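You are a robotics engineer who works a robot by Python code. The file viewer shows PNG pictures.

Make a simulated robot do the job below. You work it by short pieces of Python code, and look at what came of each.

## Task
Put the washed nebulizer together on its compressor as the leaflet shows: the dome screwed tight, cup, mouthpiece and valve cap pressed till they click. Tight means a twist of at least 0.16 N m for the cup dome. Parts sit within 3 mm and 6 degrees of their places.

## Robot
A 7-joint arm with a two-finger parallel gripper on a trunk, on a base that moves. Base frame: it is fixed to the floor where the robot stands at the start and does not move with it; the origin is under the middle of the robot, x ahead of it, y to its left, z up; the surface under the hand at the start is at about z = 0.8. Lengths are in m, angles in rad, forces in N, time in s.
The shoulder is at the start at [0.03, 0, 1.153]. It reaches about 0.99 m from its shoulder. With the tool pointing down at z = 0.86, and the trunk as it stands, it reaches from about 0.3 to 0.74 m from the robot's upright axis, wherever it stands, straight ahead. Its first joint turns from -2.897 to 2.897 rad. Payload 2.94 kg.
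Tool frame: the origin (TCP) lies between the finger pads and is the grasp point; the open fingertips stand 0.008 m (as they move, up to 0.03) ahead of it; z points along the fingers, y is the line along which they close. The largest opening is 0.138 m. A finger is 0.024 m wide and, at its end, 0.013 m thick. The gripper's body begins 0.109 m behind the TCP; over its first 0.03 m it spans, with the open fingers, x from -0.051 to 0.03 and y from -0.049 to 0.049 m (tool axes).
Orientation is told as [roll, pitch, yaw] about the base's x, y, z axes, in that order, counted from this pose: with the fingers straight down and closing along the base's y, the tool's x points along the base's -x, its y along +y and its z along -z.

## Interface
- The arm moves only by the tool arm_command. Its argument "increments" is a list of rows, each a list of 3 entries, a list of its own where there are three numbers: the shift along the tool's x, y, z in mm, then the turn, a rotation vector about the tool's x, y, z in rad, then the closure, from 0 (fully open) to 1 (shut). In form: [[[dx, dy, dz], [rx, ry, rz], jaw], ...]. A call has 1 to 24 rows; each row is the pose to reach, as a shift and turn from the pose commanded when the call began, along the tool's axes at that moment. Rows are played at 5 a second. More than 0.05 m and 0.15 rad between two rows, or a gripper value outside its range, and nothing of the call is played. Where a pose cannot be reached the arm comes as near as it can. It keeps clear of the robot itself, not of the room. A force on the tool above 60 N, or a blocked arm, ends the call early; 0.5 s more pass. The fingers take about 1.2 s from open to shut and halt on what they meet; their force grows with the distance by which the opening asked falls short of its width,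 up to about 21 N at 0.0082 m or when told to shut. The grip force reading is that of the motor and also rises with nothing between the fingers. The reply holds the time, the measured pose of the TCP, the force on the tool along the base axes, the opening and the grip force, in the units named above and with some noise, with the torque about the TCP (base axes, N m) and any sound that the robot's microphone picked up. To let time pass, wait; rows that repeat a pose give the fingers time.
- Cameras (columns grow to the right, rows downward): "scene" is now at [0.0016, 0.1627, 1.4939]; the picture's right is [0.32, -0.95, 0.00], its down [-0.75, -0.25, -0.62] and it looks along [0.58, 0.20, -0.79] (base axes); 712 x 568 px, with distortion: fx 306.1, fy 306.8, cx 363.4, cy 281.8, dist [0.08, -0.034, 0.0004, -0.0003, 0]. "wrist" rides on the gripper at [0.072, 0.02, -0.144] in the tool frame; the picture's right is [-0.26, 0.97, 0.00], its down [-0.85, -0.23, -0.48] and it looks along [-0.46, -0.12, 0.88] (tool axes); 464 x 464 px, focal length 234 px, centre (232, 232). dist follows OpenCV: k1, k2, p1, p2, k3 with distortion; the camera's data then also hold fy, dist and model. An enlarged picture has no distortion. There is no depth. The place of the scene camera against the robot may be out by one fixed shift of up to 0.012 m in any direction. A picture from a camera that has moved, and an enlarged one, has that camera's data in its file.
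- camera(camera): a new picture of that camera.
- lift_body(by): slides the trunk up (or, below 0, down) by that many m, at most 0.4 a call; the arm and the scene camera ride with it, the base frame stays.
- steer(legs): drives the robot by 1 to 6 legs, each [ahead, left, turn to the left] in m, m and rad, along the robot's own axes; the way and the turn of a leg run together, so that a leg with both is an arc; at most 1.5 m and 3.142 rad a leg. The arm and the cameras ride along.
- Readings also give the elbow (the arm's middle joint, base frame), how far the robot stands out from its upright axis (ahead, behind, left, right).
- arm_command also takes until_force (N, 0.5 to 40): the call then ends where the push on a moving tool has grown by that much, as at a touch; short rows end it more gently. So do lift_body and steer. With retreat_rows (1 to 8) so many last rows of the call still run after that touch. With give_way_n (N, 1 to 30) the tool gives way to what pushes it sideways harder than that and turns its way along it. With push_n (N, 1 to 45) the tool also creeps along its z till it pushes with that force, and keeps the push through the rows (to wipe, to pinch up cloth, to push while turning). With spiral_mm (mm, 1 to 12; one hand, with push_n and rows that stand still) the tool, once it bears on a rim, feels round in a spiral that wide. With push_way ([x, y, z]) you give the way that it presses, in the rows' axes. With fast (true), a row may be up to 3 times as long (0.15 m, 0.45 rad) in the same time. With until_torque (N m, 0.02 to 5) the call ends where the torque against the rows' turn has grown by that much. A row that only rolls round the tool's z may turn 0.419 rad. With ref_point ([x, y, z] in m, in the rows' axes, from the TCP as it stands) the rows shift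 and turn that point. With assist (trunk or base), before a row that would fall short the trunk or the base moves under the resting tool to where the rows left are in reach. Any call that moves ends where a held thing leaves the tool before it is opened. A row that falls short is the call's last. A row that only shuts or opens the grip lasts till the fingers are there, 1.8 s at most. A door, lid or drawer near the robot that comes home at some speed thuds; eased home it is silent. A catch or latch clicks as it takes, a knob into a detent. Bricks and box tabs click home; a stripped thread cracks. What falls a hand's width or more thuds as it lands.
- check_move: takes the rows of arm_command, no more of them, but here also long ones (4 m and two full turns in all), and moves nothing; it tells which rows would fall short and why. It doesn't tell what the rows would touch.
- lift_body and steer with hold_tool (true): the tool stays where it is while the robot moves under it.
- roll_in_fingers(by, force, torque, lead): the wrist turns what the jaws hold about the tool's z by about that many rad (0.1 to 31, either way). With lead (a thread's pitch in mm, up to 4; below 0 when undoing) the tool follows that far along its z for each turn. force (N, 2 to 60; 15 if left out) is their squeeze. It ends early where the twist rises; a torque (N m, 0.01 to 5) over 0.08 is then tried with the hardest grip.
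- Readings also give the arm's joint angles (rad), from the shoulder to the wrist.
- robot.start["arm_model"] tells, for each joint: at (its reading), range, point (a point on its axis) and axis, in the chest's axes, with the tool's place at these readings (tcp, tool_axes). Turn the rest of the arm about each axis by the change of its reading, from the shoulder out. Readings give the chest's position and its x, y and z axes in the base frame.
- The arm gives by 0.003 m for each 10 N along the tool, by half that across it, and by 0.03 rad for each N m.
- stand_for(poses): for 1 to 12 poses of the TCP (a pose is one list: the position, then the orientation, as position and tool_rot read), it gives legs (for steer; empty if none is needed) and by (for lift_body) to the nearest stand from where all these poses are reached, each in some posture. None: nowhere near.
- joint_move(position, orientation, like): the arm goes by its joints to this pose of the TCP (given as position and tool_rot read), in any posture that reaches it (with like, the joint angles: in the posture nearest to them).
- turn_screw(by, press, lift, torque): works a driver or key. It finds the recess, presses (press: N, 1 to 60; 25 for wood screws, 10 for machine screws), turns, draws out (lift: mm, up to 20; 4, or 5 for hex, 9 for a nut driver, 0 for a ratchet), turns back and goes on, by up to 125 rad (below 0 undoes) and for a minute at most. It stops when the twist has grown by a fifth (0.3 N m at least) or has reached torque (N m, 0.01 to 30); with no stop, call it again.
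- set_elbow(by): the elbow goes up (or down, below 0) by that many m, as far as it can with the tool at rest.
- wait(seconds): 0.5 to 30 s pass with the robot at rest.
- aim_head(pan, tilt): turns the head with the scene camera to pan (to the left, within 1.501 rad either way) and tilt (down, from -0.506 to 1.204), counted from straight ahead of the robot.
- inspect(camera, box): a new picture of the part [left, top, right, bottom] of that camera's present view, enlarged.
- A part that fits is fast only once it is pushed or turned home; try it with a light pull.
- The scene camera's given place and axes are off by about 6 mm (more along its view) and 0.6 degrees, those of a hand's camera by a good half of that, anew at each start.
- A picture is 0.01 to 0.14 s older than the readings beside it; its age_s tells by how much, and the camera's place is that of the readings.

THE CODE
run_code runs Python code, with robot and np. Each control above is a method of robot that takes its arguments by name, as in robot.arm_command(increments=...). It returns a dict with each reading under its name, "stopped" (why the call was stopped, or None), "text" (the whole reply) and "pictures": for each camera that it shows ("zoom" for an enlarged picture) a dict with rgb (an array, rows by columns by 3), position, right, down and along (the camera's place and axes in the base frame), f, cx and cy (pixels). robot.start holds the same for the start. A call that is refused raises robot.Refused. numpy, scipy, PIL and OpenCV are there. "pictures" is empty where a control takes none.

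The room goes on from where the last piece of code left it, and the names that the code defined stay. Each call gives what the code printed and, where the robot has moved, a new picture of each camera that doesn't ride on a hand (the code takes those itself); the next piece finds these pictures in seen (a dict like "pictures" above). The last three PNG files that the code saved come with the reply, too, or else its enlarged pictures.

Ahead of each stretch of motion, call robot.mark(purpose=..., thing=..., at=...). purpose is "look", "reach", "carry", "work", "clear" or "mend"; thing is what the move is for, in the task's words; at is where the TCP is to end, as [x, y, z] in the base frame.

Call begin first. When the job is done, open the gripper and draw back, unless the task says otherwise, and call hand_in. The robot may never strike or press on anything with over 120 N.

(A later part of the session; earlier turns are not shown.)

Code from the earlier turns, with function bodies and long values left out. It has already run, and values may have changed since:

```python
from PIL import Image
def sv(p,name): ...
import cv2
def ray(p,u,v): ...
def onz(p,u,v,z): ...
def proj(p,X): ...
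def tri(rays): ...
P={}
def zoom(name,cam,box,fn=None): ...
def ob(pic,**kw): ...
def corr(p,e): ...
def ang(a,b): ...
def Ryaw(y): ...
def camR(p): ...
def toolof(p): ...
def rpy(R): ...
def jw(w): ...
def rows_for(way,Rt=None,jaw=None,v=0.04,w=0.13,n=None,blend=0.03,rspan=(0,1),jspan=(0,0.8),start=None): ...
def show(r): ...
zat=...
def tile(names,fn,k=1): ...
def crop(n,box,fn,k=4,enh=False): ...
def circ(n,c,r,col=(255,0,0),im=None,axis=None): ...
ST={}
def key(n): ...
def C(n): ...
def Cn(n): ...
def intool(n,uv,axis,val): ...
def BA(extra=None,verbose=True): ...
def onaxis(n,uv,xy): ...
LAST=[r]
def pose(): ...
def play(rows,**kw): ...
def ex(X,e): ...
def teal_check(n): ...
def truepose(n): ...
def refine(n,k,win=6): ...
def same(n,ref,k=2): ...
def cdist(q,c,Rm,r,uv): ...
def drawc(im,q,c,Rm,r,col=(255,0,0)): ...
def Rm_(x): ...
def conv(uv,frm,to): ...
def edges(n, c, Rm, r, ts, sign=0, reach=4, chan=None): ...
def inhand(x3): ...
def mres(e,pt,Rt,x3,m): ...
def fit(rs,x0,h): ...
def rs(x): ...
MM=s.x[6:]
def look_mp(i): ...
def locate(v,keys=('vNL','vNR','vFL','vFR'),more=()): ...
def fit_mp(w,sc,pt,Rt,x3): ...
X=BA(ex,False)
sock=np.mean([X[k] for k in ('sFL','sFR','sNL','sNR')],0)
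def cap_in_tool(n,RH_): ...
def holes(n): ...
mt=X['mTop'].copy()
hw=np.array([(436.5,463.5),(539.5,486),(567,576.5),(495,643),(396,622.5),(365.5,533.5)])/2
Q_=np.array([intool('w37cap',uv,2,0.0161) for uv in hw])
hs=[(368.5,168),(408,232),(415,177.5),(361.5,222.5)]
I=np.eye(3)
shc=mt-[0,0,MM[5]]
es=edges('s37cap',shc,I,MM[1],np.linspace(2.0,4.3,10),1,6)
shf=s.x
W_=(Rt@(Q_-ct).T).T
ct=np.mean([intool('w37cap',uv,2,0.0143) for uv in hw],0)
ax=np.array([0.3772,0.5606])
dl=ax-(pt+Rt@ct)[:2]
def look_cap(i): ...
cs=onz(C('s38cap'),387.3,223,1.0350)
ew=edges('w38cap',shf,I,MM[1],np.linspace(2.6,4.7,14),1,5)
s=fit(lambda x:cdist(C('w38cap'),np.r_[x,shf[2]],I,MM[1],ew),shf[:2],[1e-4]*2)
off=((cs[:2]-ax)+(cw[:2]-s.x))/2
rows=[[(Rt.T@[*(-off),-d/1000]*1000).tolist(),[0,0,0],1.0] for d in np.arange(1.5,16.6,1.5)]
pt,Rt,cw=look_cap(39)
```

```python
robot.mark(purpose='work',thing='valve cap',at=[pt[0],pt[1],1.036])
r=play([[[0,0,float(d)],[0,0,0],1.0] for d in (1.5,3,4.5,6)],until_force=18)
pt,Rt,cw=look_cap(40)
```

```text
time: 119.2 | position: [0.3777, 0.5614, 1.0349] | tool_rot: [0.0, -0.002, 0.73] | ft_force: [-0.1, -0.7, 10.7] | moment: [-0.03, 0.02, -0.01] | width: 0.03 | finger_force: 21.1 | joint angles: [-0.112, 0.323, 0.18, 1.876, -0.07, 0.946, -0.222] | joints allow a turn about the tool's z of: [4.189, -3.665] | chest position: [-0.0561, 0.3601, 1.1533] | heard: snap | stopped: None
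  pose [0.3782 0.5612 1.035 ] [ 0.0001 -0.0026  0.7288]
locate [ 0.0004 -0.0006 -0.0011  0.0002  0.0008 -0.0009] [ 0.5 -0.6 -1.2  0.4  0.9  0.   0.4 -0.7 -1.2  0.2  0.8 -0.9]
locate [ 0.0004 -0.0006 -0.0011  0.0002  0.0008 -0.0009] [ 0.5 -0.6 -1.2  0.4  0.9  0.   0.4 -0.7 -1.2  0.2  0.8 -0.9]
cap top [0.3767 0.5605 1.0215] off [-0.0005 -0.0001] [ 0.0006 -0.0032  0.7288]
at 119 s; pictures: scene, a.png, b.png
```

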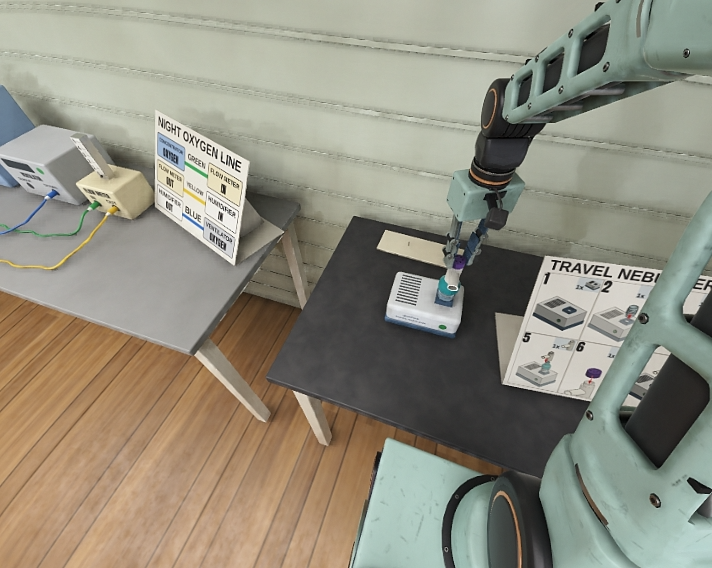

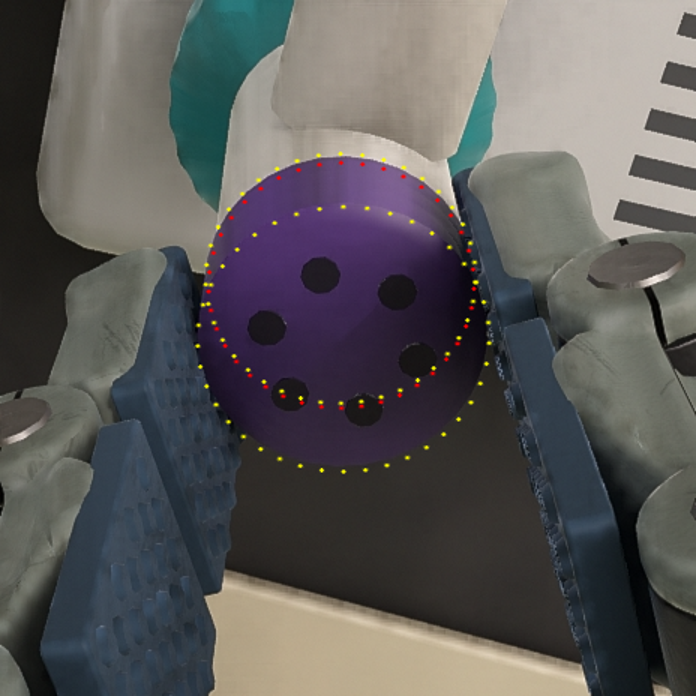

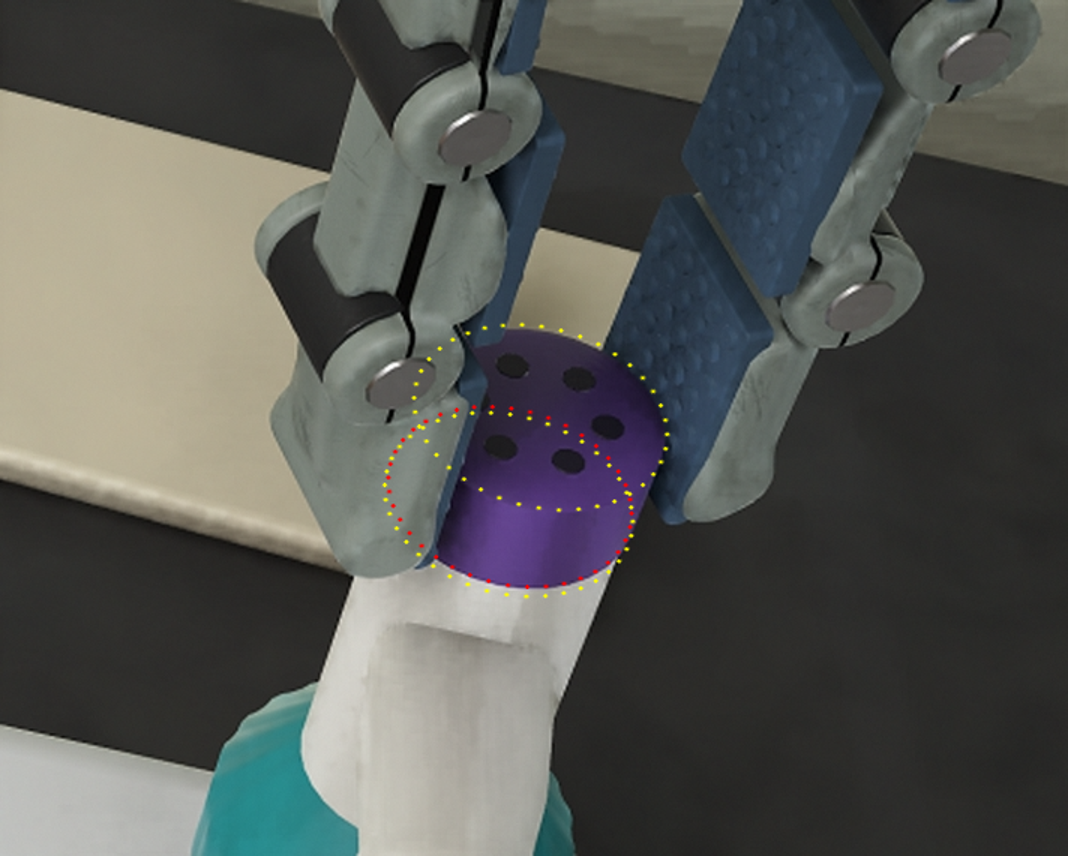

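```python
z0=r['position'][2]
r=play([[[0,0,-float(d)],[0,0,0],1.0] for d in (3,6.0)])
print(r['position'][2]-z0)
pt,Rt,cw=look_cap(41)
```

```text
time: 119.8 | position: [0.3777, 0.5614, 1.035] | tool_rot: [0.0, 0.0, 0.73] | ft_force: [-0.6, -0.3, 0.0] | moment: [-0.05, -0.08, -0.01] | width: 0.03 | finger_force: 20.7 | joint angles: [-0.112, 0.321, 0.18, 1.876, -0.07, 0.949, -0.222] | joints allow a turn about the tool's z of: [4.189, -3.665] | chest position: [-0.0565, 0.3613, 1.1528] | stopped: None
  pose [0.378  0.5616 1.0352] [ 0.0003 -0.0003  0.73  ]
9.999999999998899e-05
locate [-0.0005 -0.0005 -0.0002  0.0002 -0.     -0.0003] [ 0.3 -0.  -0.5  0.1  0.2 -0.1 -0.6 -0.6 -0.2  0.2 -0.  -0.3]
locate [-0.0005 -0.0005 -0.0002  0.0002 -0.     -0.0003] [ 0.3 -0.  -0.5  0.1  0.2 -0.1 -0.6 -0.6 -0.2  0.2 -0.  -0.3]
cap top [0.3772 0.5606 1.021 ] off [0. 0.] [ 0.0005 -0.0004  0.7302]
at 120 s; pictures: scene, a.png, b.png
```

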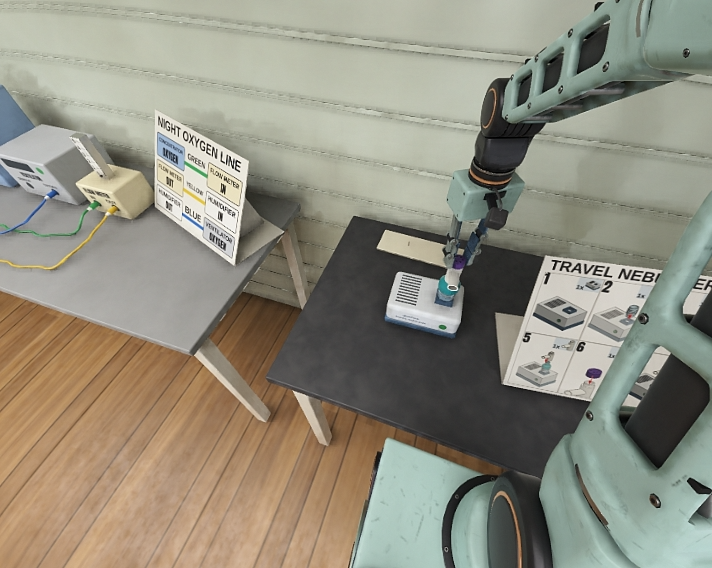

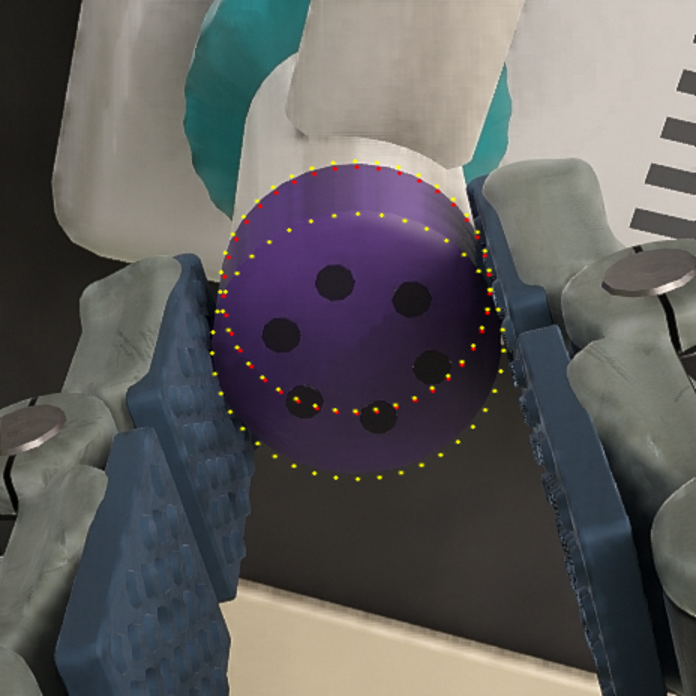

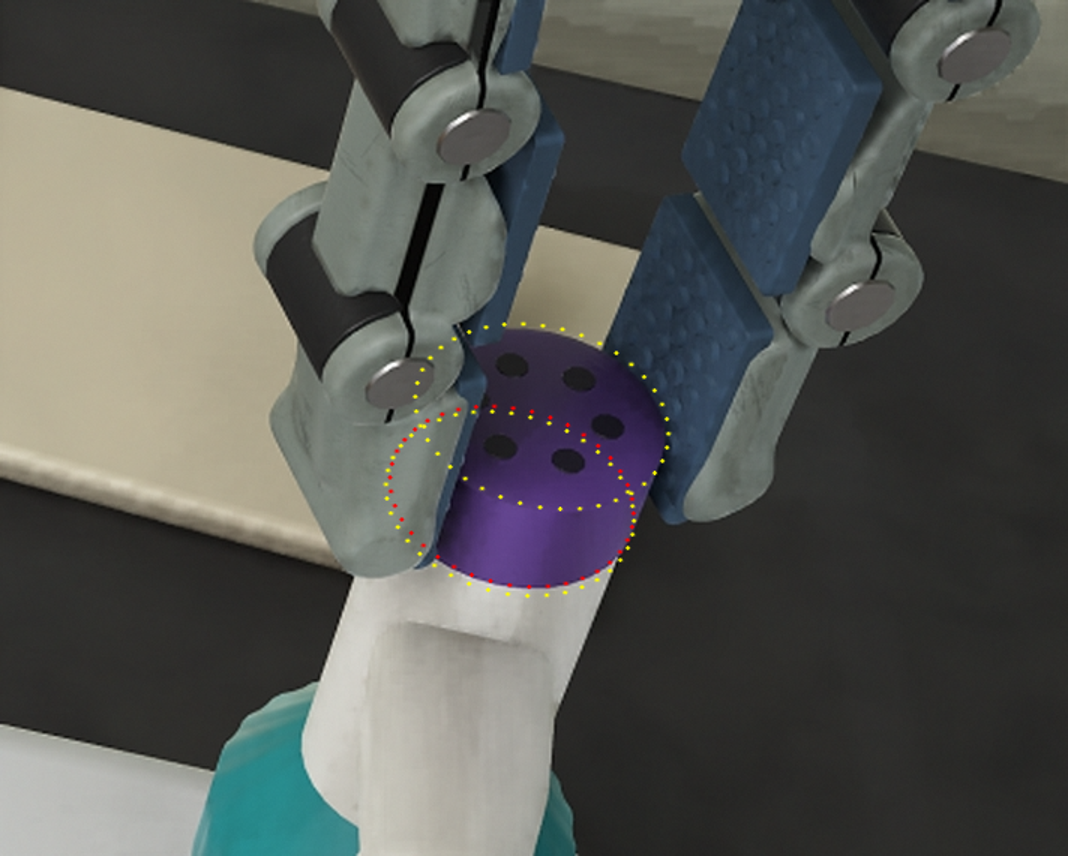

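```python
r=play([[[0,0,-1.3],[0,0,0],1.0]])
if r['ft_force'][2]<-1.5 and r['position'][2]-z0<0.0007:
    p,R=pose()
    robot.mark(purpose='clear',thing='valve cap',at=[0.32,0.545,1.17])
    r=play([[[0,0,1.0],[0,0,0],jw(0.05)]])
    r=play(rows_for([[p[0],p[1],1.11],[0.32,0.545,1.17]],None,0.0,v=0.035,jspan=(0.0,1.0)))
    zat('s42all','scene',sock+[-0.01,0.02,0.07],45,'a.png')
    zat('w42all','wrist',sock+[-0.01,0.02,0.09],70);tile(['w42all'],'b.png',2)
```

```text
time: 120.2 | position: [0.3777, 0.5614, 1.035] | tool_rot: [0.0, 0.0, 0.73] | ft_force: [0.2, -0.7, -4.6] | moment: [-0.01, -0.11, -0.01] | width: 0.03 | finger_force: 21.2 | joint angles: [-0.112, 0.321, 0.18, 1.878, -0.07, 0.949, -0.222] | joints allow a turn about the tool's z of: [4.189, -3.665] | chest position: [-0.0561, 0.3615, 1.1528] | stopped: None
  pose [0.378  0.5617 1.0352] [0.0003 0.     0.7301]
time: 120.9 | position: [0.3785, 0.5619, 1.0364] | tool_rot: [0.0, 0.0, 0.73] | ft_force: [0.0, -0.2, 0.9] | moment: [0.02, 0.04, -0.01] | width: 0.05 | finger_force: 0.2 | joint angles: [-0.112, 0.321, 0.18, 1.874, -0.07, 0.953, -0.223] | joints allow a turn about the tool's z of: [4.189, -3.665] | chest position: [-0.0565, 0.3614, 1.153] | heard: pop | stopped: None
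  pose [0.3782 0.561  1.0363] [0.0001 0.0013 0.7297]
time: 122.7 | position: [0.3183, 0.5456, 1.1709] | tool_rot: [-0.001, 0.001, 0.731] | ft_force: [0.0, -0.2, 0.2] | moment: [0.04, -0.06, 0.0] | width: 0.138 | finger_force: 0.1 | joint angles: [-0.103, 0.03, 0.195, 1.836, -0.007, 1.278, -0.244] | joints allow a turn about the tool's z of: [3.142, -2.618] | chest position: [-0.0567, 0.3613, 1.153] | stopped: None
  pose [0.3186 0.5464 1.1706] [-0.0007  0.0013  0.73  ]
at 123 s; pictures: scene, a.png, b.png
```

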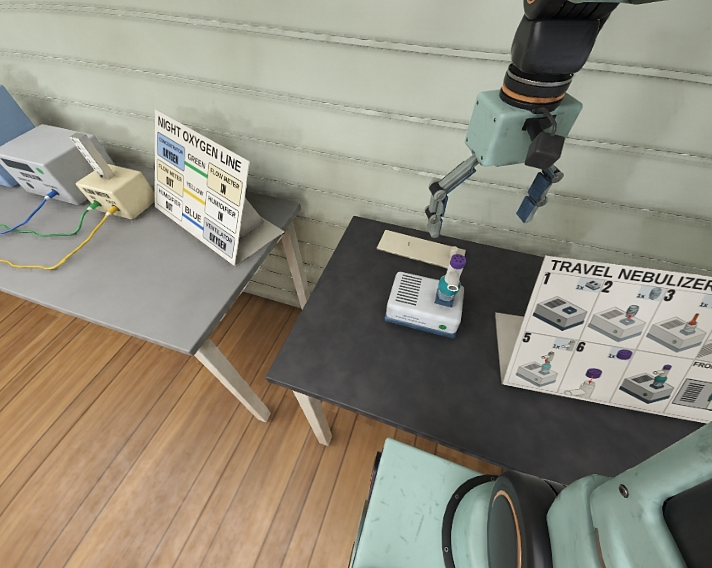

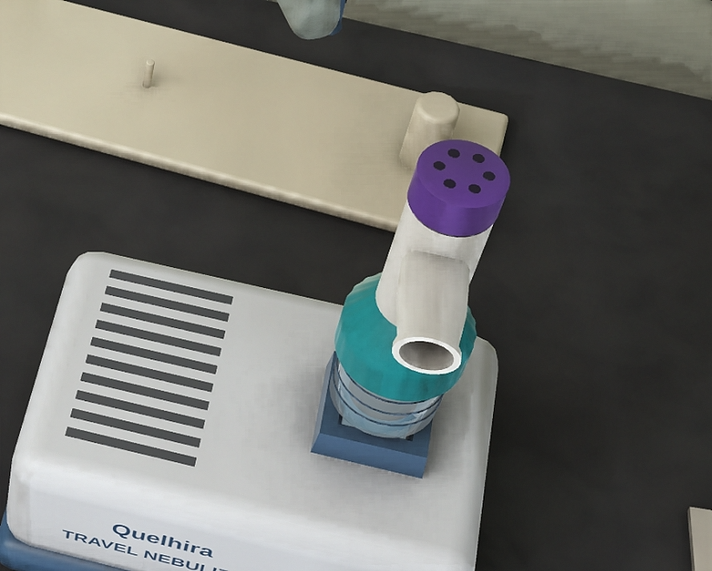

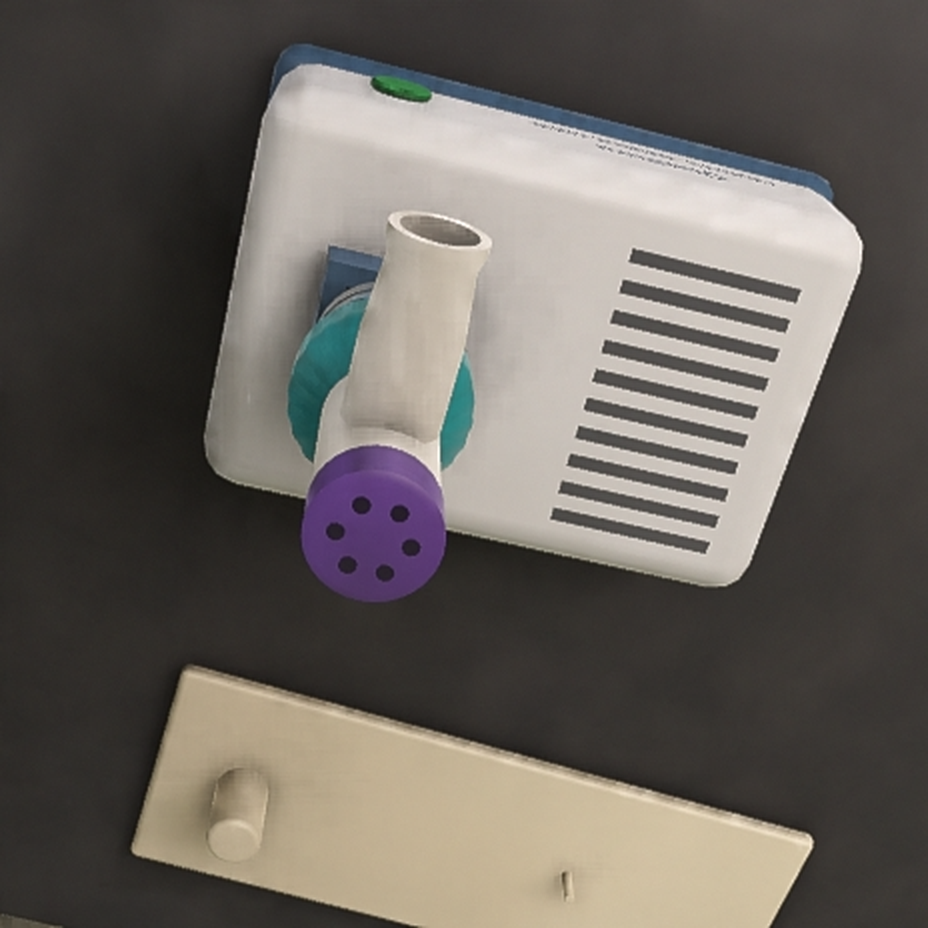

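```python
pt,Rt=locate('w42all')
zat('s42cap','scene',mt+[0,0,0.002],25);zat('s42low','scene',sock+[0,0,0.035],25)
def warp(n,ref,Xp):
    a=C(n);b=C(ref);s=b['f']/a['f'];t=proj(b,Xp)-s*proj(a,Xp)
    return cv2.warpAffine(a['rgb'],np.array([[s,0,t[0]],[0,s,t[1]]]),b['rgb'].shape[1::-1],flags=cv2.INTER_CUBIC)
A=np.hstack([warp('s41cap','s42cap',mt)[180:571,200:500],P['s42cap']['rgb'][180:571,200:500]]);Image.fromarray(A).resize((1500,978),Image.BICUBIC).save('a.png')
A=np.hstack([warp('s33all','s42low',sock)[:,180:560],P['s42low']['rgb'][:,180:560]]);Image.fromarray(A).resize((1520,1142),Image.BICUBIC).save('b.png')
print('cap top',onaxis('s42all',(464,171),ax),onaxis('s41cap',(540/1.5,413/1.5),ax))
print('spout',onaxis('s42all',(426,355),X['mSp']),onaxis('s33all',(459,328),X['mSp']))
```

```text
locate [-0.0019  0.0003 -0.0055 -0.0009 -0.0014  0.0007] [-1.2 -3.8  4.2 -7.8 -5.1  7.1  1.1  5.6 -2.2  0.4 -6.1 -0.9 -1.4  0.7]
cap top [0.3772 0.5608 1.0219] [0.3772 0.5608 1.0213]
spout [0.3199 0.5477 0.9971] [0.3199 0.5474 0.9974]
at 123 s; pictures: a.png, b.png
```

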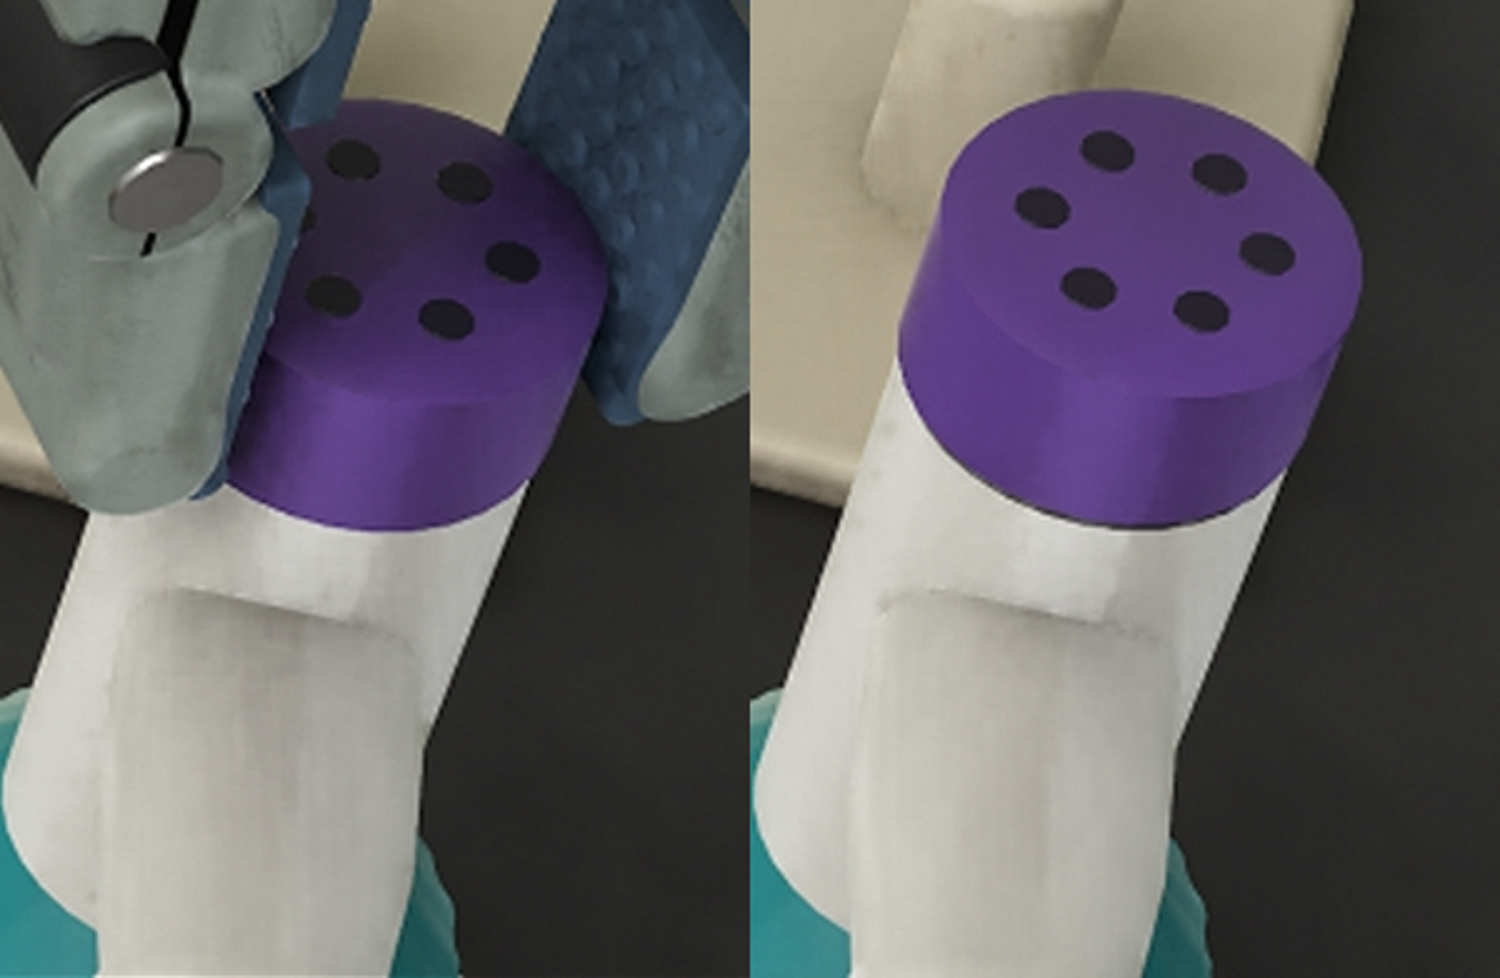

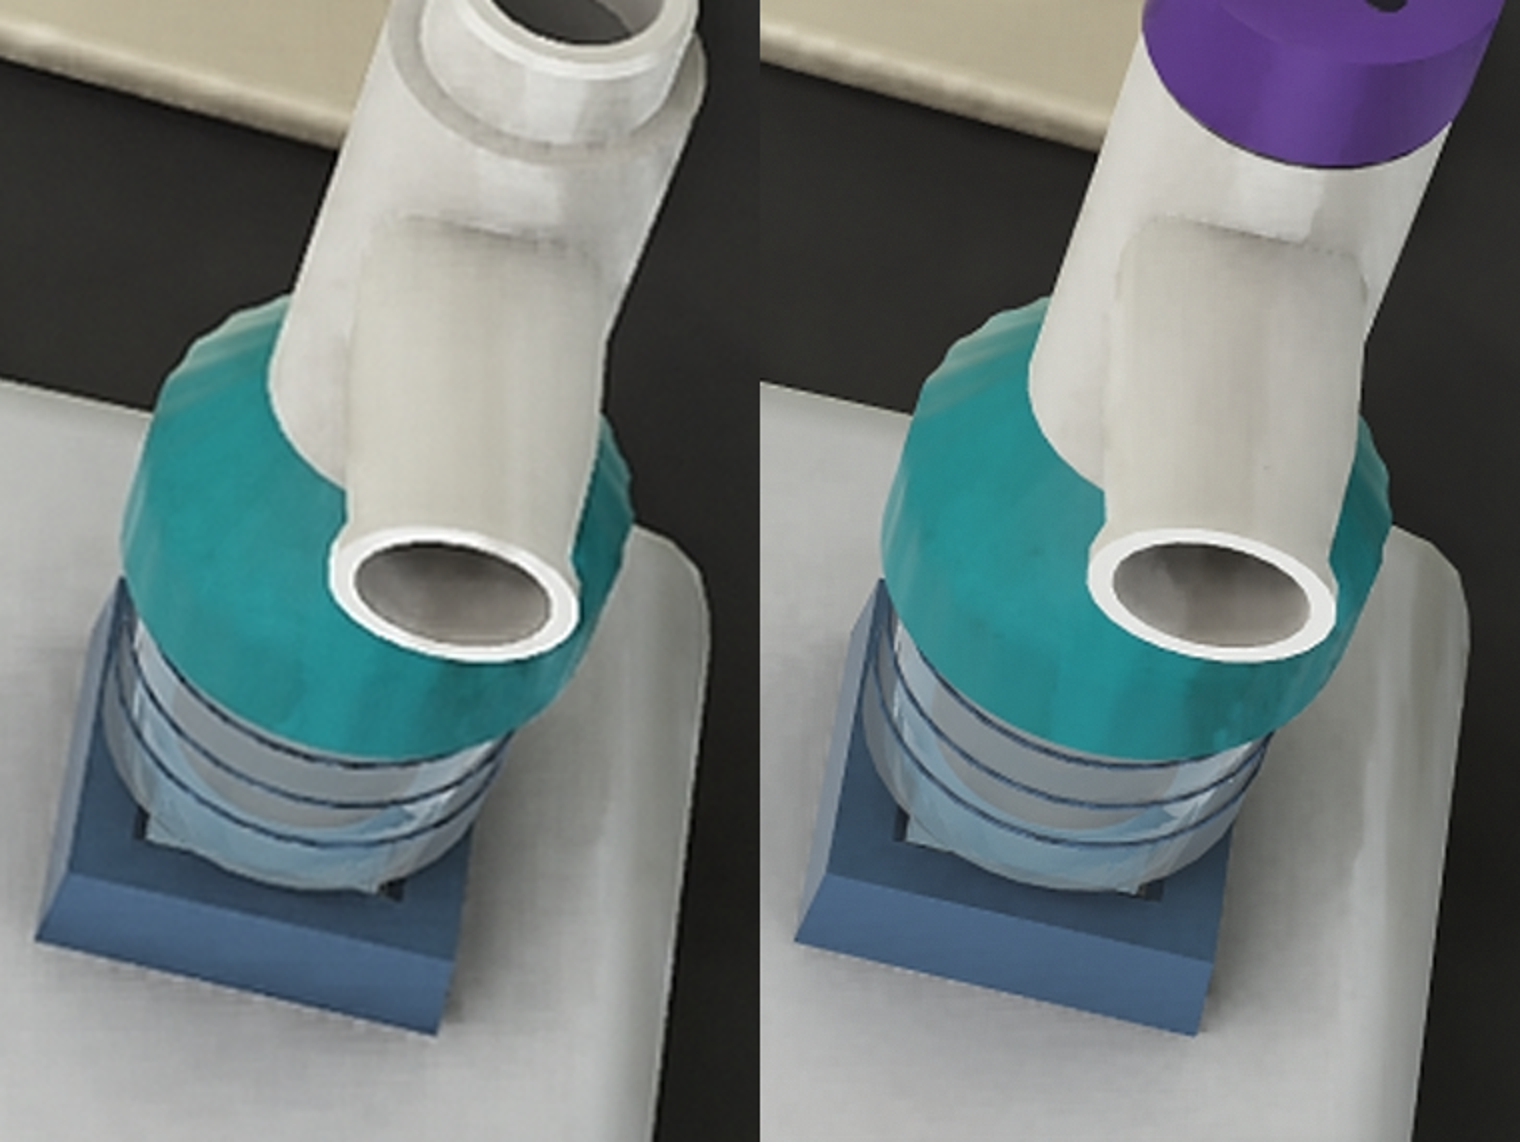

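```python
ST.pop('w42',None)
g=np.array([0.3778,0.5610,1.036])
robot.mark(purpose='mend',thing='valve cap',at=g.tolist())
r=play(rows_for([[g[0],g[1],1.10],g],Ryaw(0.73),jw(0.05),v=0.03,jspan=(0,0.85)))
zat('w43cap','wrist',mt+[0,0,0.006],48,'a.png')
def holes(n):
    from scipy import ndimage as ni
    im=ni.gaussian_filter(P[n]['rgb'].astype(float),(1,1,0));pur=(im[...,2]-im[...,1]>22)&(im[...,0]>im[...,1]+5)
    fl=ni.binary_fill_holes(pur)&~pur;lab,k=ni.label(ni.binary_opening(fl,iterations=2));out=[]
    for i in range(1,k+1):
        v,u=np.nonzero(lab==i)
        if len(u)>100 and im[v,u,2].mean()<100: out.append((u.mean()+.5,v.mean()+.5))
    return np.array(out)
h=holes('w43cap');print(h)
if len(h)==6: print(cap_in_tool('w43cap',0.0080))
```

```text
time: 124.7 | position: [0.3778, 0.5597, 1.0362] | tool_rot: [0.001, -0.002, 0.73] | ft_force: [-1.3, 0.4, -1.2] | moment: [0.01, -0.04, 0.03] | width: 0.0496 | finger_force: 0.0 | joint angles: [-0.108, 0.319, 0.178, 1.88, -0.066, 0.946, -0.229] | joints allow a turn about the tool's z of: [3.491, -3.665] | chest position: [-0.0565, 0.3613, 1.153] | stopped: None
  pose [0.378  0.5598 1.0362] [ 0.0004 -0.0017  0.7296]
[[219.3568 185.9927]
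 [270.7212 197.1659]
 [183.2722 221.1763]
 [284.6036 242.9463]
 [198.6134 265.9807]
 [248.122  276.062 ]]
w43cap [0.0005 0.0016 0.0134] [7.9951 7.9839 8.0155 8.0475 8.     7.9581]
[0.0005 0.0016 0.0134]
at 125 s; pictures: scene, a.png
```

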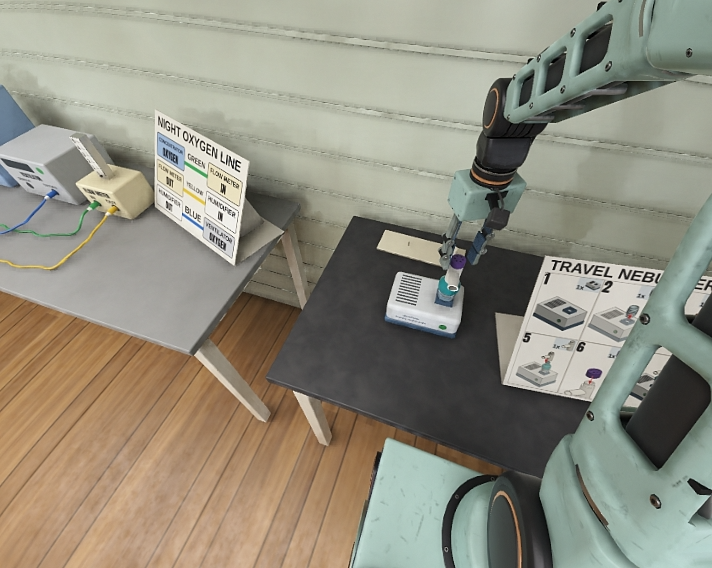

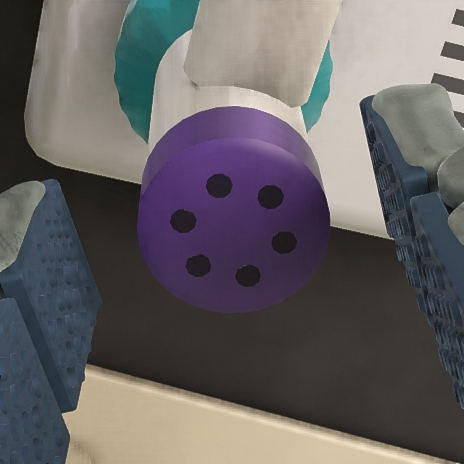

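```python
r=play([[[0,1.5,-0.8],[0,0,0],jw(0.05)],[[0,1.5,-0.8],[0,0,0],1.0]])
r=play([[[0,0,-float(d)],[0,0,0],1.0] for d in (1.5,4,8,12,15)],until_force=3.5)
zat('w44cap','wrist',mt+[0,0,0.012],48)
if len(holes('w44cap'))==6: ct=cap_in_tool('w44cap',0.0080)
pt,Rt,cw=look_cap(44)
```

```text
time: 125.5 | position: [0.3779, 0.5617, 1.038] | tool_rot: [0.001, -0.003, 0.73] | ft_force: [0.7, 0.6, -0.8] | moment: [0.01, -0.02, 0.0] | width: 0.0299 | finger_force: 21.0 | joint angles: [-0.11, 0.318, 0.178, 1.88, -0.066, 0.948, -0.227] | joints allow a turn about the tool's z of: [4.189, -3.665] | chest position: [-0.0564, 0.3614, 1.153] | stopped: None
  pose [0.3779 0.561  1.037 ] [ 0.0006 -0.0021  0.7301]
time: 126.9 | position: [0.3782, 0.5617, 1.0515] | tool_rot: [0.001, -0.003, 0.73] | ft_force: [0.1, 0.6, 0.2] | moment: [0.0, 0.01, 0.01] | width: 0.0299 | finger_force: 21.0 | joint angles: [-0.11, 0.297, 0.182, 1.861, -0.061, 0.986, -0.229] | joints allow a turn about the tool's z of: [3.491, -3.665] | chest position: [-0.0565, 0.3614, 1.153] | stopped: None
  pose [0.3776 0.5614 1.0518] [ 0.0003 -0.0032  0.7293]
locate [ 0.0003 -0.0002  0.0004  0.      0.0004 -0.0007] [ 0.1 -0.3 -0.7  0.7  0.7 -0.5  0.3 -0.3  0.5  0.   0.4 -0.7]
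locate [ 0.0003 -0.0002  0.0004  0.      0.0004 -0.0007] [ 0.1 -0.3 -0.7  0.7  0.7 -0.5  0.3 -0.3  0.5  0.   0.4 -0.7]
cap top [0.376  0.5608 1.0374] off [-0.0012  0.0002] [-0.0004 -0.0033  0.7293]
at 127 s; pictures: scene, a.png, b.png
```

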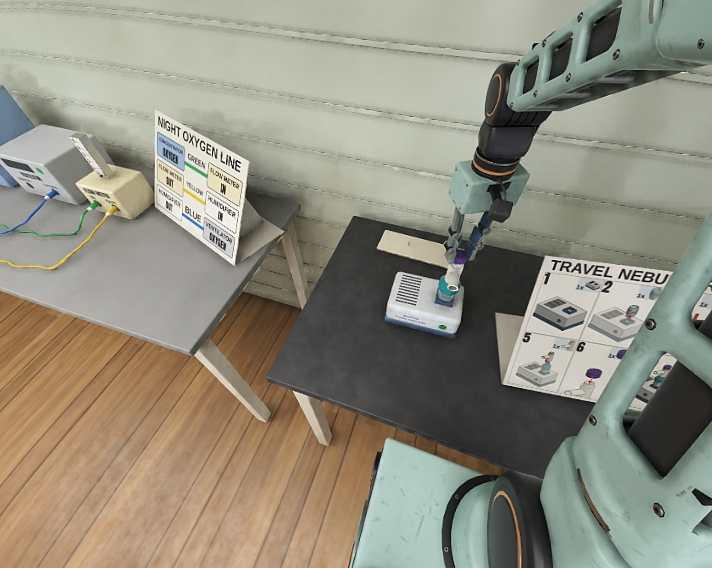

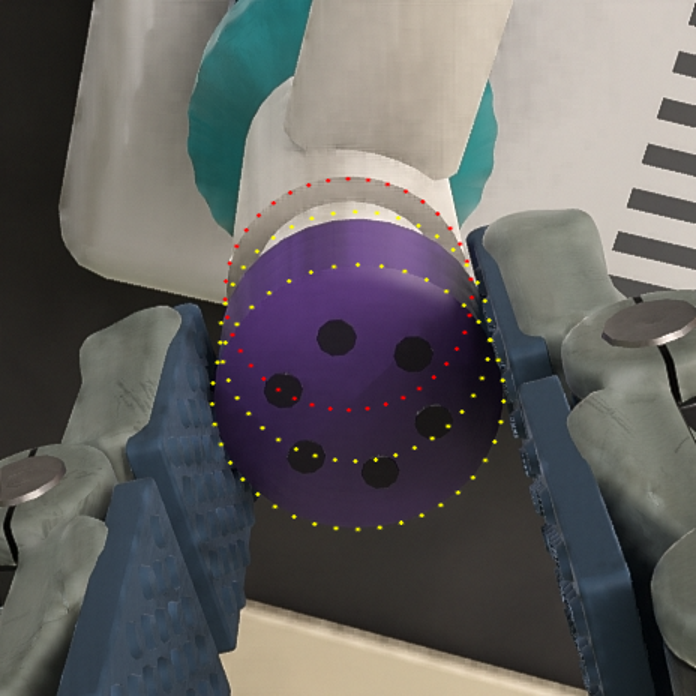

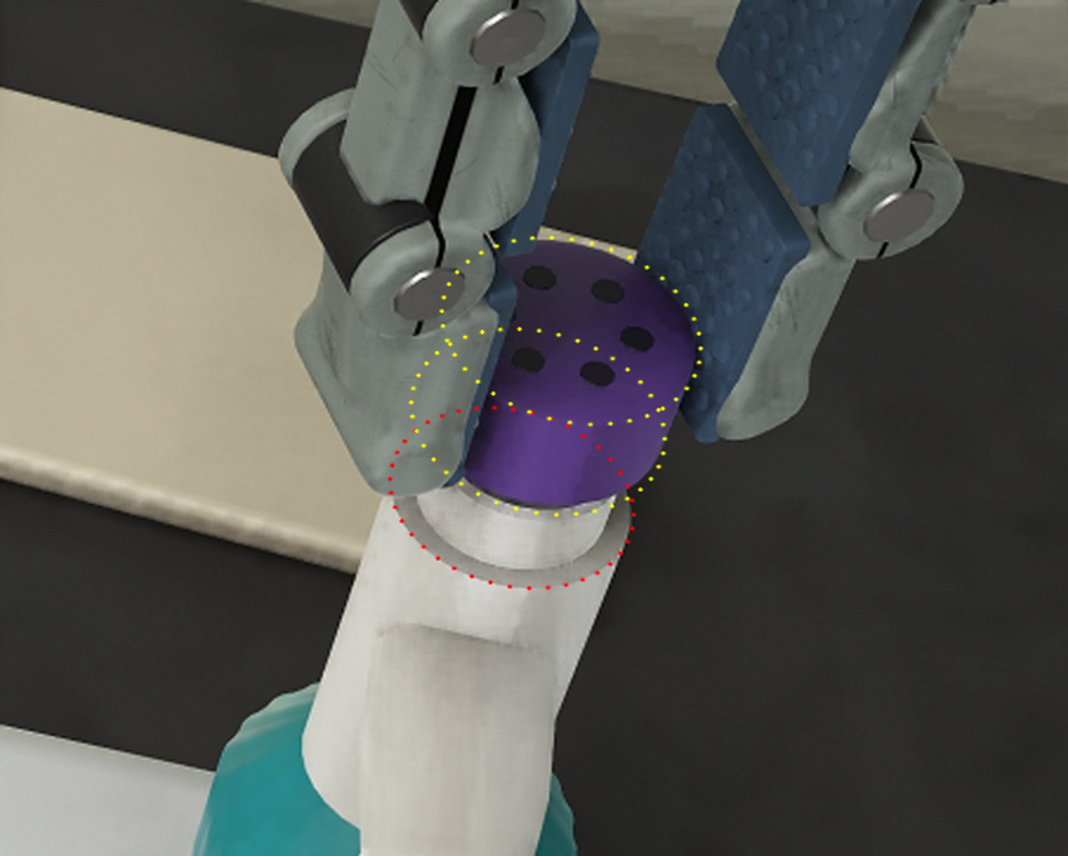

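```python
rows=[[(Rt.T@[0.0005,-0.0003,-d/1000]*1000).tolist(),[0,0,0],1.0] for d in np.arange(2,18.1,2)]
r=play(rows,until_force=4)
if r['position'][2]<1.039:
    robot.mark(purpose='work',thing='valve cap',at=[0.378,0.561,1.036])
    r=play([[[0,0,float(d)],[0,0,0],1.0] for d in (2,4,6,7.5,9)],until_force=26)
pt,Rt,cw=look_cap(45)
```

```text
time: 129.2 | position: [0.3779, 0.5611, 1.0363] | tool_rot: [0.001, -0.003, 0.73] | ft_force: [-0.2, -0.1, 0.3] | moment: [0.01, -0.03, 0.02] | width: 0.0299 | finger_force: 20.8 | joint angles: [-0.11, 0.316, 0.178, 1.88, -0.066, 0.948, -0.227] | joints allow a turn about the tool's z of: [4.189, -3.665] | chest position: [-0.0565, 0.3614, 1.153] | stopped in row 9: the force on the tool changed by as much as was asked; the commanded pose now lies on the row's line, as far along as the tool got | stopped: stopped in row 9: the force on the tool changed by as much as was asked; the commanded pose now lies on the row's line, as far along as the tool got
  pose [0.3779 0.5605 1.0369] [ 0.001  -0.003   0.7295]
time: 130.4 | position: [0.3771, 0.5617, 1.0357] | tool_rot: [-0.001, -0.007, 0.73] | ft_force: [-2.0, 0.0, 15.8] | moment: [-0.03, 0.08, -0.02] | width: 0.0299 | finger_force: 20.4 | joint angles: [-0.112, 0.321, 0.178, 1.88, -0.068, 0.941, -0.225] | joints allow a turn about the tool's z of: [4.189, -3.665] | chest position: [-0.0577, 0.3612, 1.1548] | heard: snap | stopped: None
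  pose [0.3782 0.5608 1.0356] [-0.0008 -0.0061  0.7295]
locate [-0.0001 -0.0001  0.      0.0001 -0.0001  0.    ] [ 0.1 -0.   0.   0.  -0.1 -0.  -0.1 -0.1  0.   0.1 -0.1  0. ]
locate [-0.0002 -0.0003  0.0001  0.0001 -0.0001  0.    ] [ 0.1  0.   0.   0.  -0.1 -0.1 -0.2 -0.3  0.1  0.1 -0.1  0. ]
cap top [0.3785 0.5591 1.021 ] off [ 0.0013 -0.0015] [-0.0007 -0.005   0.729 ]
at 130 s; pictures: scene, a.png, b.png
```

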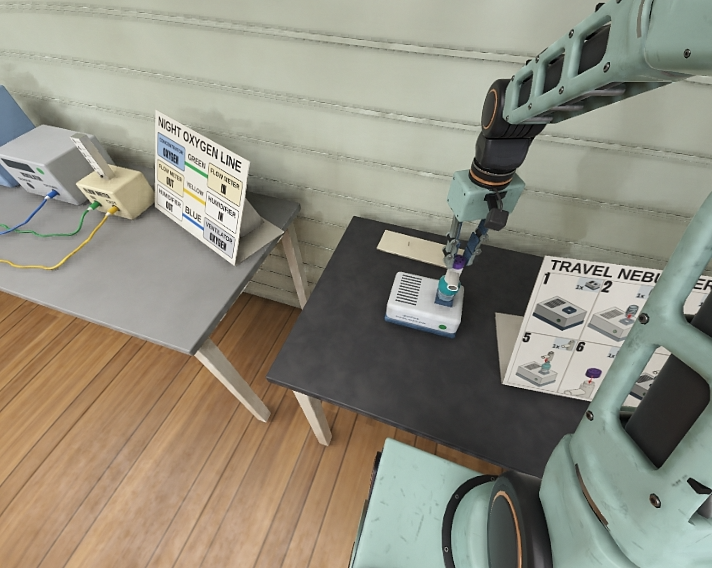

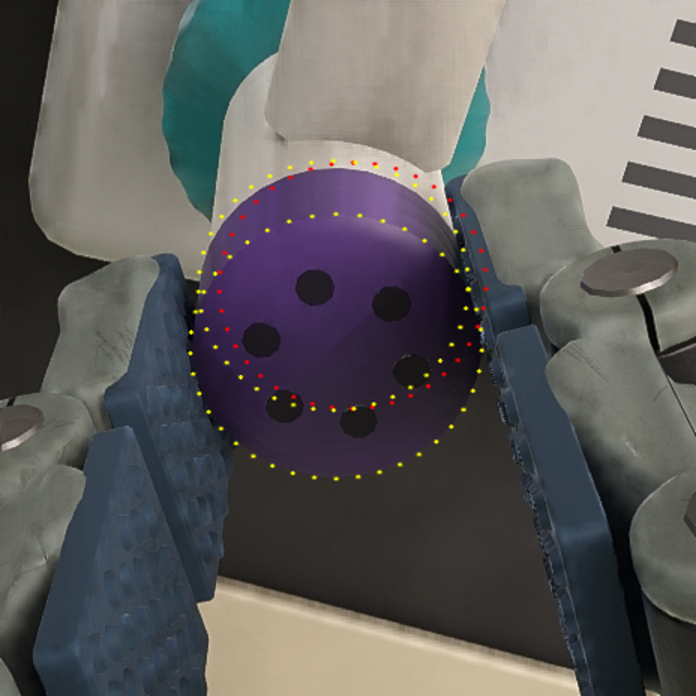

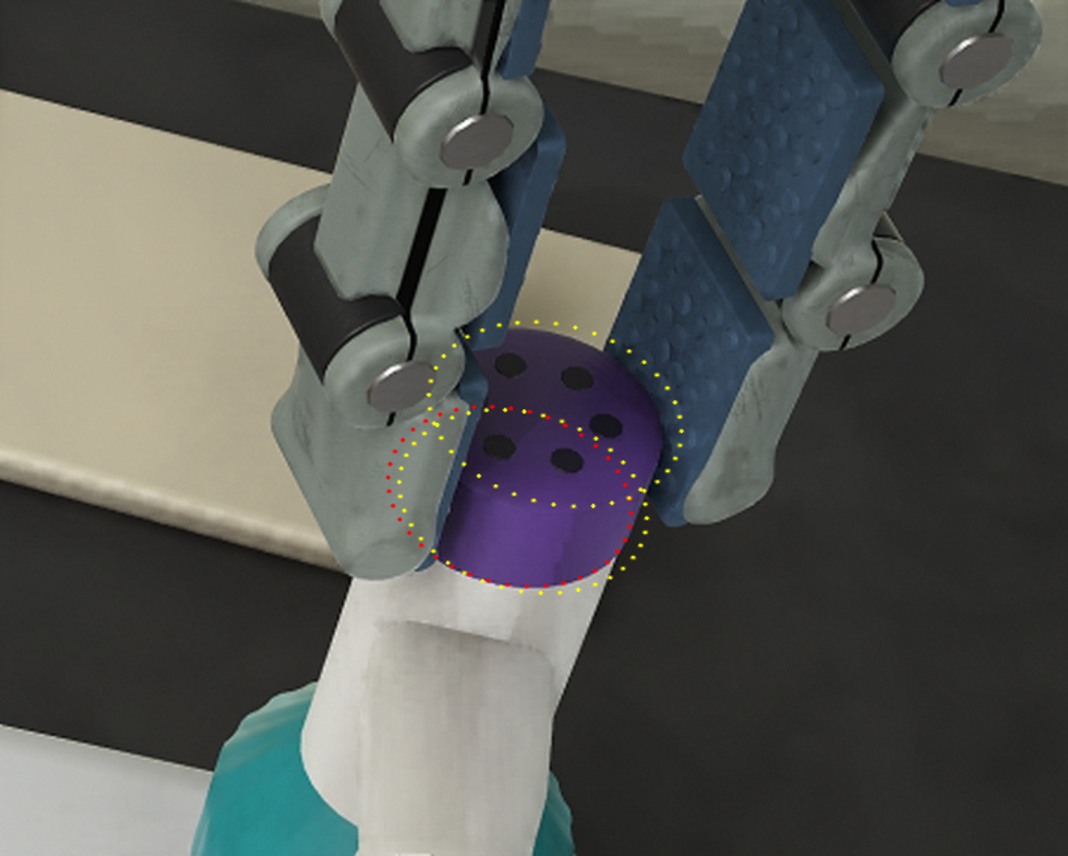

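```python
z0=r['position'][2]
r=play([[[0,0,-float(d)],[0,0,0],1.0] for d in (4,7.5,9,10.0)])
r=robot.wait(seconds=1.0);LAST[0]=r;show(r)
zat('s46cap','scene',mt+[0,0,0.002],25,'a.png');zat('s46low','scene',sock+[0,0,0.035],25,'b.png')
```

```text
time: 131.6 | position: [0.3777, 0.5618, 1.0387] | tool_rot: [0.0, -0.004, 0.731] | ft_force: [-0.1, -0.5, 0.5] | moment: [-0.02, -0.03, -0.03] | width: 0.0299 | finger_force: 21.1 | joint angles: [-0.11, 0.316, 0.178, 1.878, -0.066, 0.951, -0.227] | joints allow a turn about the tool's z of: [4.189, -3.665] | chest position: [-0.0564, 0.3625, 1.1534] | heard: pop | stopped: None
  pose [0.3778 0.5615 1.0384] [ 0.0005 -0.004   0.7299]
time: 132.6 | position: [0.378, 0.562, 1.0383] | tool_rot: [0.0, -0.004, 0.731] | ft_force: [-0.6, -0.8, -0.2] | mean force: [0.22, 0.11, -0.02] | moment: [0.0, 0.0, 0.01] | width: 0.0299 | finger_force: 21.4 | joint angles: [-0.112, 0.316, 0.178, 1.878, -0.066, 0.951, -0.225] | chest position: [-0.0561, 0.3626, 1.1534] | stopped: None
  pose [0.3781 0.5617 1.038 ] [ 0.0005 -0.0038  0.7299]
at 133 s; pictures: scene, a.png, b.png
```

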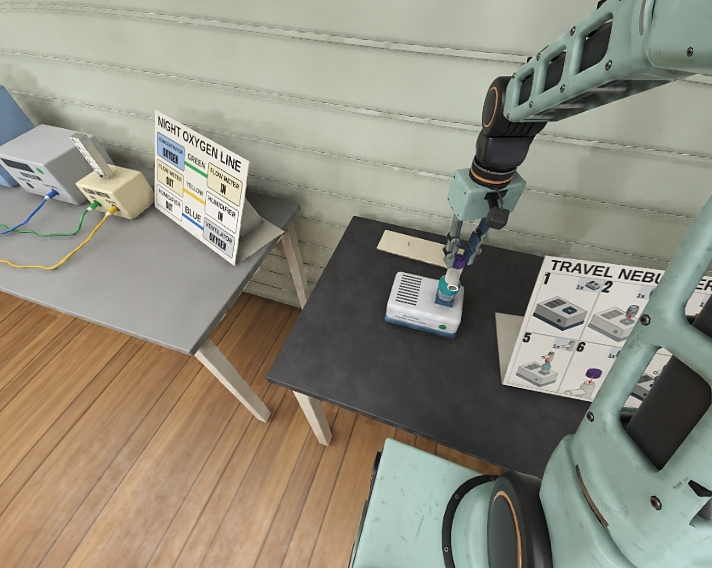

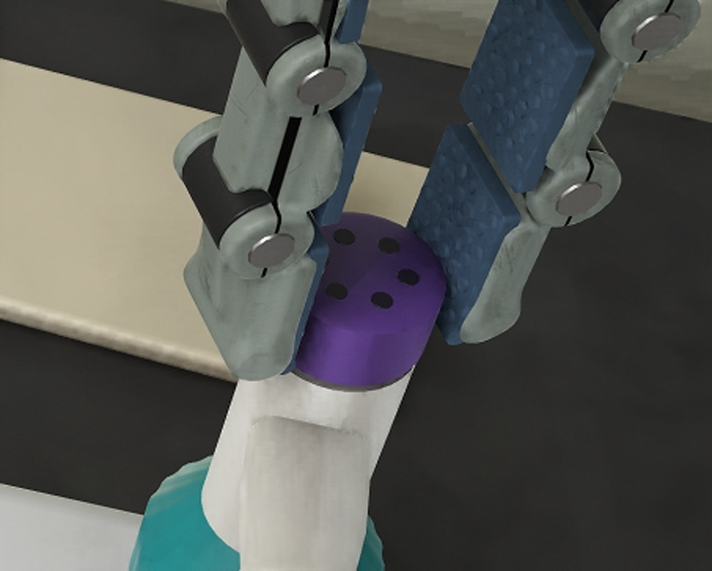

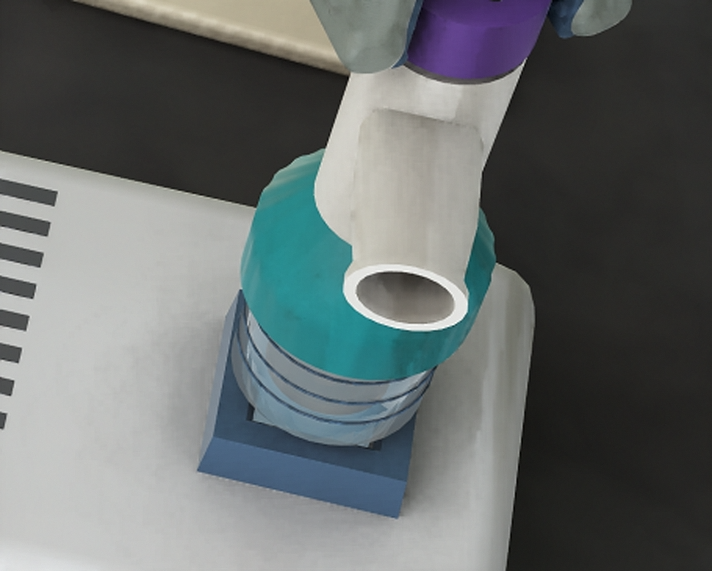

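```python
robot.mark(purpose='mend',thing='valve cap',at=[0.378,0.561,1.036])
r=play([[[0,0,-float(d)],[0,0,0],1.0] for d in (4,8,11)])
p,R=pose()
r=play([[(R.T@[0.0002,-0.0005,-d/1000]*1000).tolist(),[0,0,0],1.0] for d in np.arange(2,16.1,2)],until_force=4)
if r['position'][2]<1.039:
    robot.mark(purpose='work',thing='valve cap',at=[0.378,0.561,1.036])
    r=play([[[0,0,float(d)],[0,0,0],1.0] for d in (2,4,6,8,9.5)],until_force=26)
    fz=r['ft_force'][2];up=0.3*fz
    r=play([[[0,0,-float(d)],[0,0,0],1.0] for d in (up*0.6,up)])
    r=robot.wait(seconds=0.5);LAST[0]=r;show(r)
zat('s47cap','scene',mt+[0,0,0.002],25,'a.png')
```

```text
time: 133.6 | position: [0.379, 0.5599, 1.0496] | tool_rot: [0.0, -0.004, 0.731] | ft_force: [0.1, 0.1, -0.5] | moment: [-0.01, 0.02, -0.03] | width: 0.0299 | finger_force: 20.9 | joint angles: [-0.108, 0.302, 0.18, 1.864, -0.063, 0.979, -0.23] | joints allow a turn about the tool's z of: [3.491, -3.665] | chest position: [-0.0561, 0.3626, 1.1534] | stopped: None
  pose [0.3785 0.5602 1.0499] [ 0.0009 -0.0028  0.7296]
time: 135.6 | position: [0.3772, 0.5614, 1.0373] | tool_rot: [0.0, -0.004, 0.731] | ft_force: [0.6, -0.5, 1.1] | moment: [0.01, -0.01, -0.03] | width: 0.0299 | finger_force: 20.3 | joint angles: [-0.11, 0.318, 0.178, 1.88, -0.066, 0.948, -0.227] | joints allow a turn about the tool's z of: [4.189, -3.665] | chest position: [-0.0562, 0.3626, 1.1534] | stopped in row 8: the force on the tool changed by as much as was asked; the commanded pose now lies on the row's line, as far along as the tool got | stopped: stopped in row 8: the force on the tool changed by as much as was asked; the commanded pose now lies on the row's line, as far along as the tool got
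  pose [0.3776 0.5605 1.0371] [ 0.0001 -0.0027  0.7302]
time: 136.9 | position: [0.3787, 0.5598, 1.0356] | tool_rot: [0.0, -0.008, 0.73] | ft_force: [-2.9, 0.9, 16.6] | moment: [0.03, 0.09, -0.04] | width: 0.0299 | finger_force: 20.8 | joint angles: [-0.11, 0.323, 0.178, 1.88, -0.066, 0.939, -0.229] | joints allow a turn about the tool's z of: [4.189, -3.665] | chest position: [-0.0587, 0.3617, 1.1531] | heard: snap | stopped: None
  pose [0.3782 0.5604 1.0359] [ 0.0009 -0.008   0.7295]
time: 137.6 | position: [0.3787, 0.5598, 1.0356] | tool_rot: [0.002, -0.008, 0.73] | ft_force: [-2.3, 0.5, 6.0] | moment: [0.07, 0.01, -0.02] | width: 0.0299 | finger_force: 20.6 | joint angles: [-0.108, 0.319, 0.178, 1.881, -0.065, 0.941, -0.229] | joints allow a turn about the tool's z of: [4.189, -3.665] | chest position: [-0.0572, 0.3618, 1.1534] | stopped: None
  pose [0.3783 0.5604 1.0359] [ 0.0022 -0.0075  0.7295]
time: 138.1 | position: [0.3787, 0.5598, 1.0356] | tool_rot: [0.002, -0.008, 0.73] | ft_force: [-1.4, 0.5, 6.0] | mean force: [-1.63, 0.77, 6.28] | moment: [0.04, 0.01, 0.0] | width: 0.0299 | finger_force: 20.9 | joint angles: [-0.108, 0.319, 0.178, 1.881, -0.065, 0.941, -0.229] | chest position: [-0.0571, 0.3618, 1.1536] | stopped: None
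  pose [0.3783 0.5604 1.0359] [ 0.0023 -0.0074  0.7295]
at 138 s; pictures: scene, a.png
```

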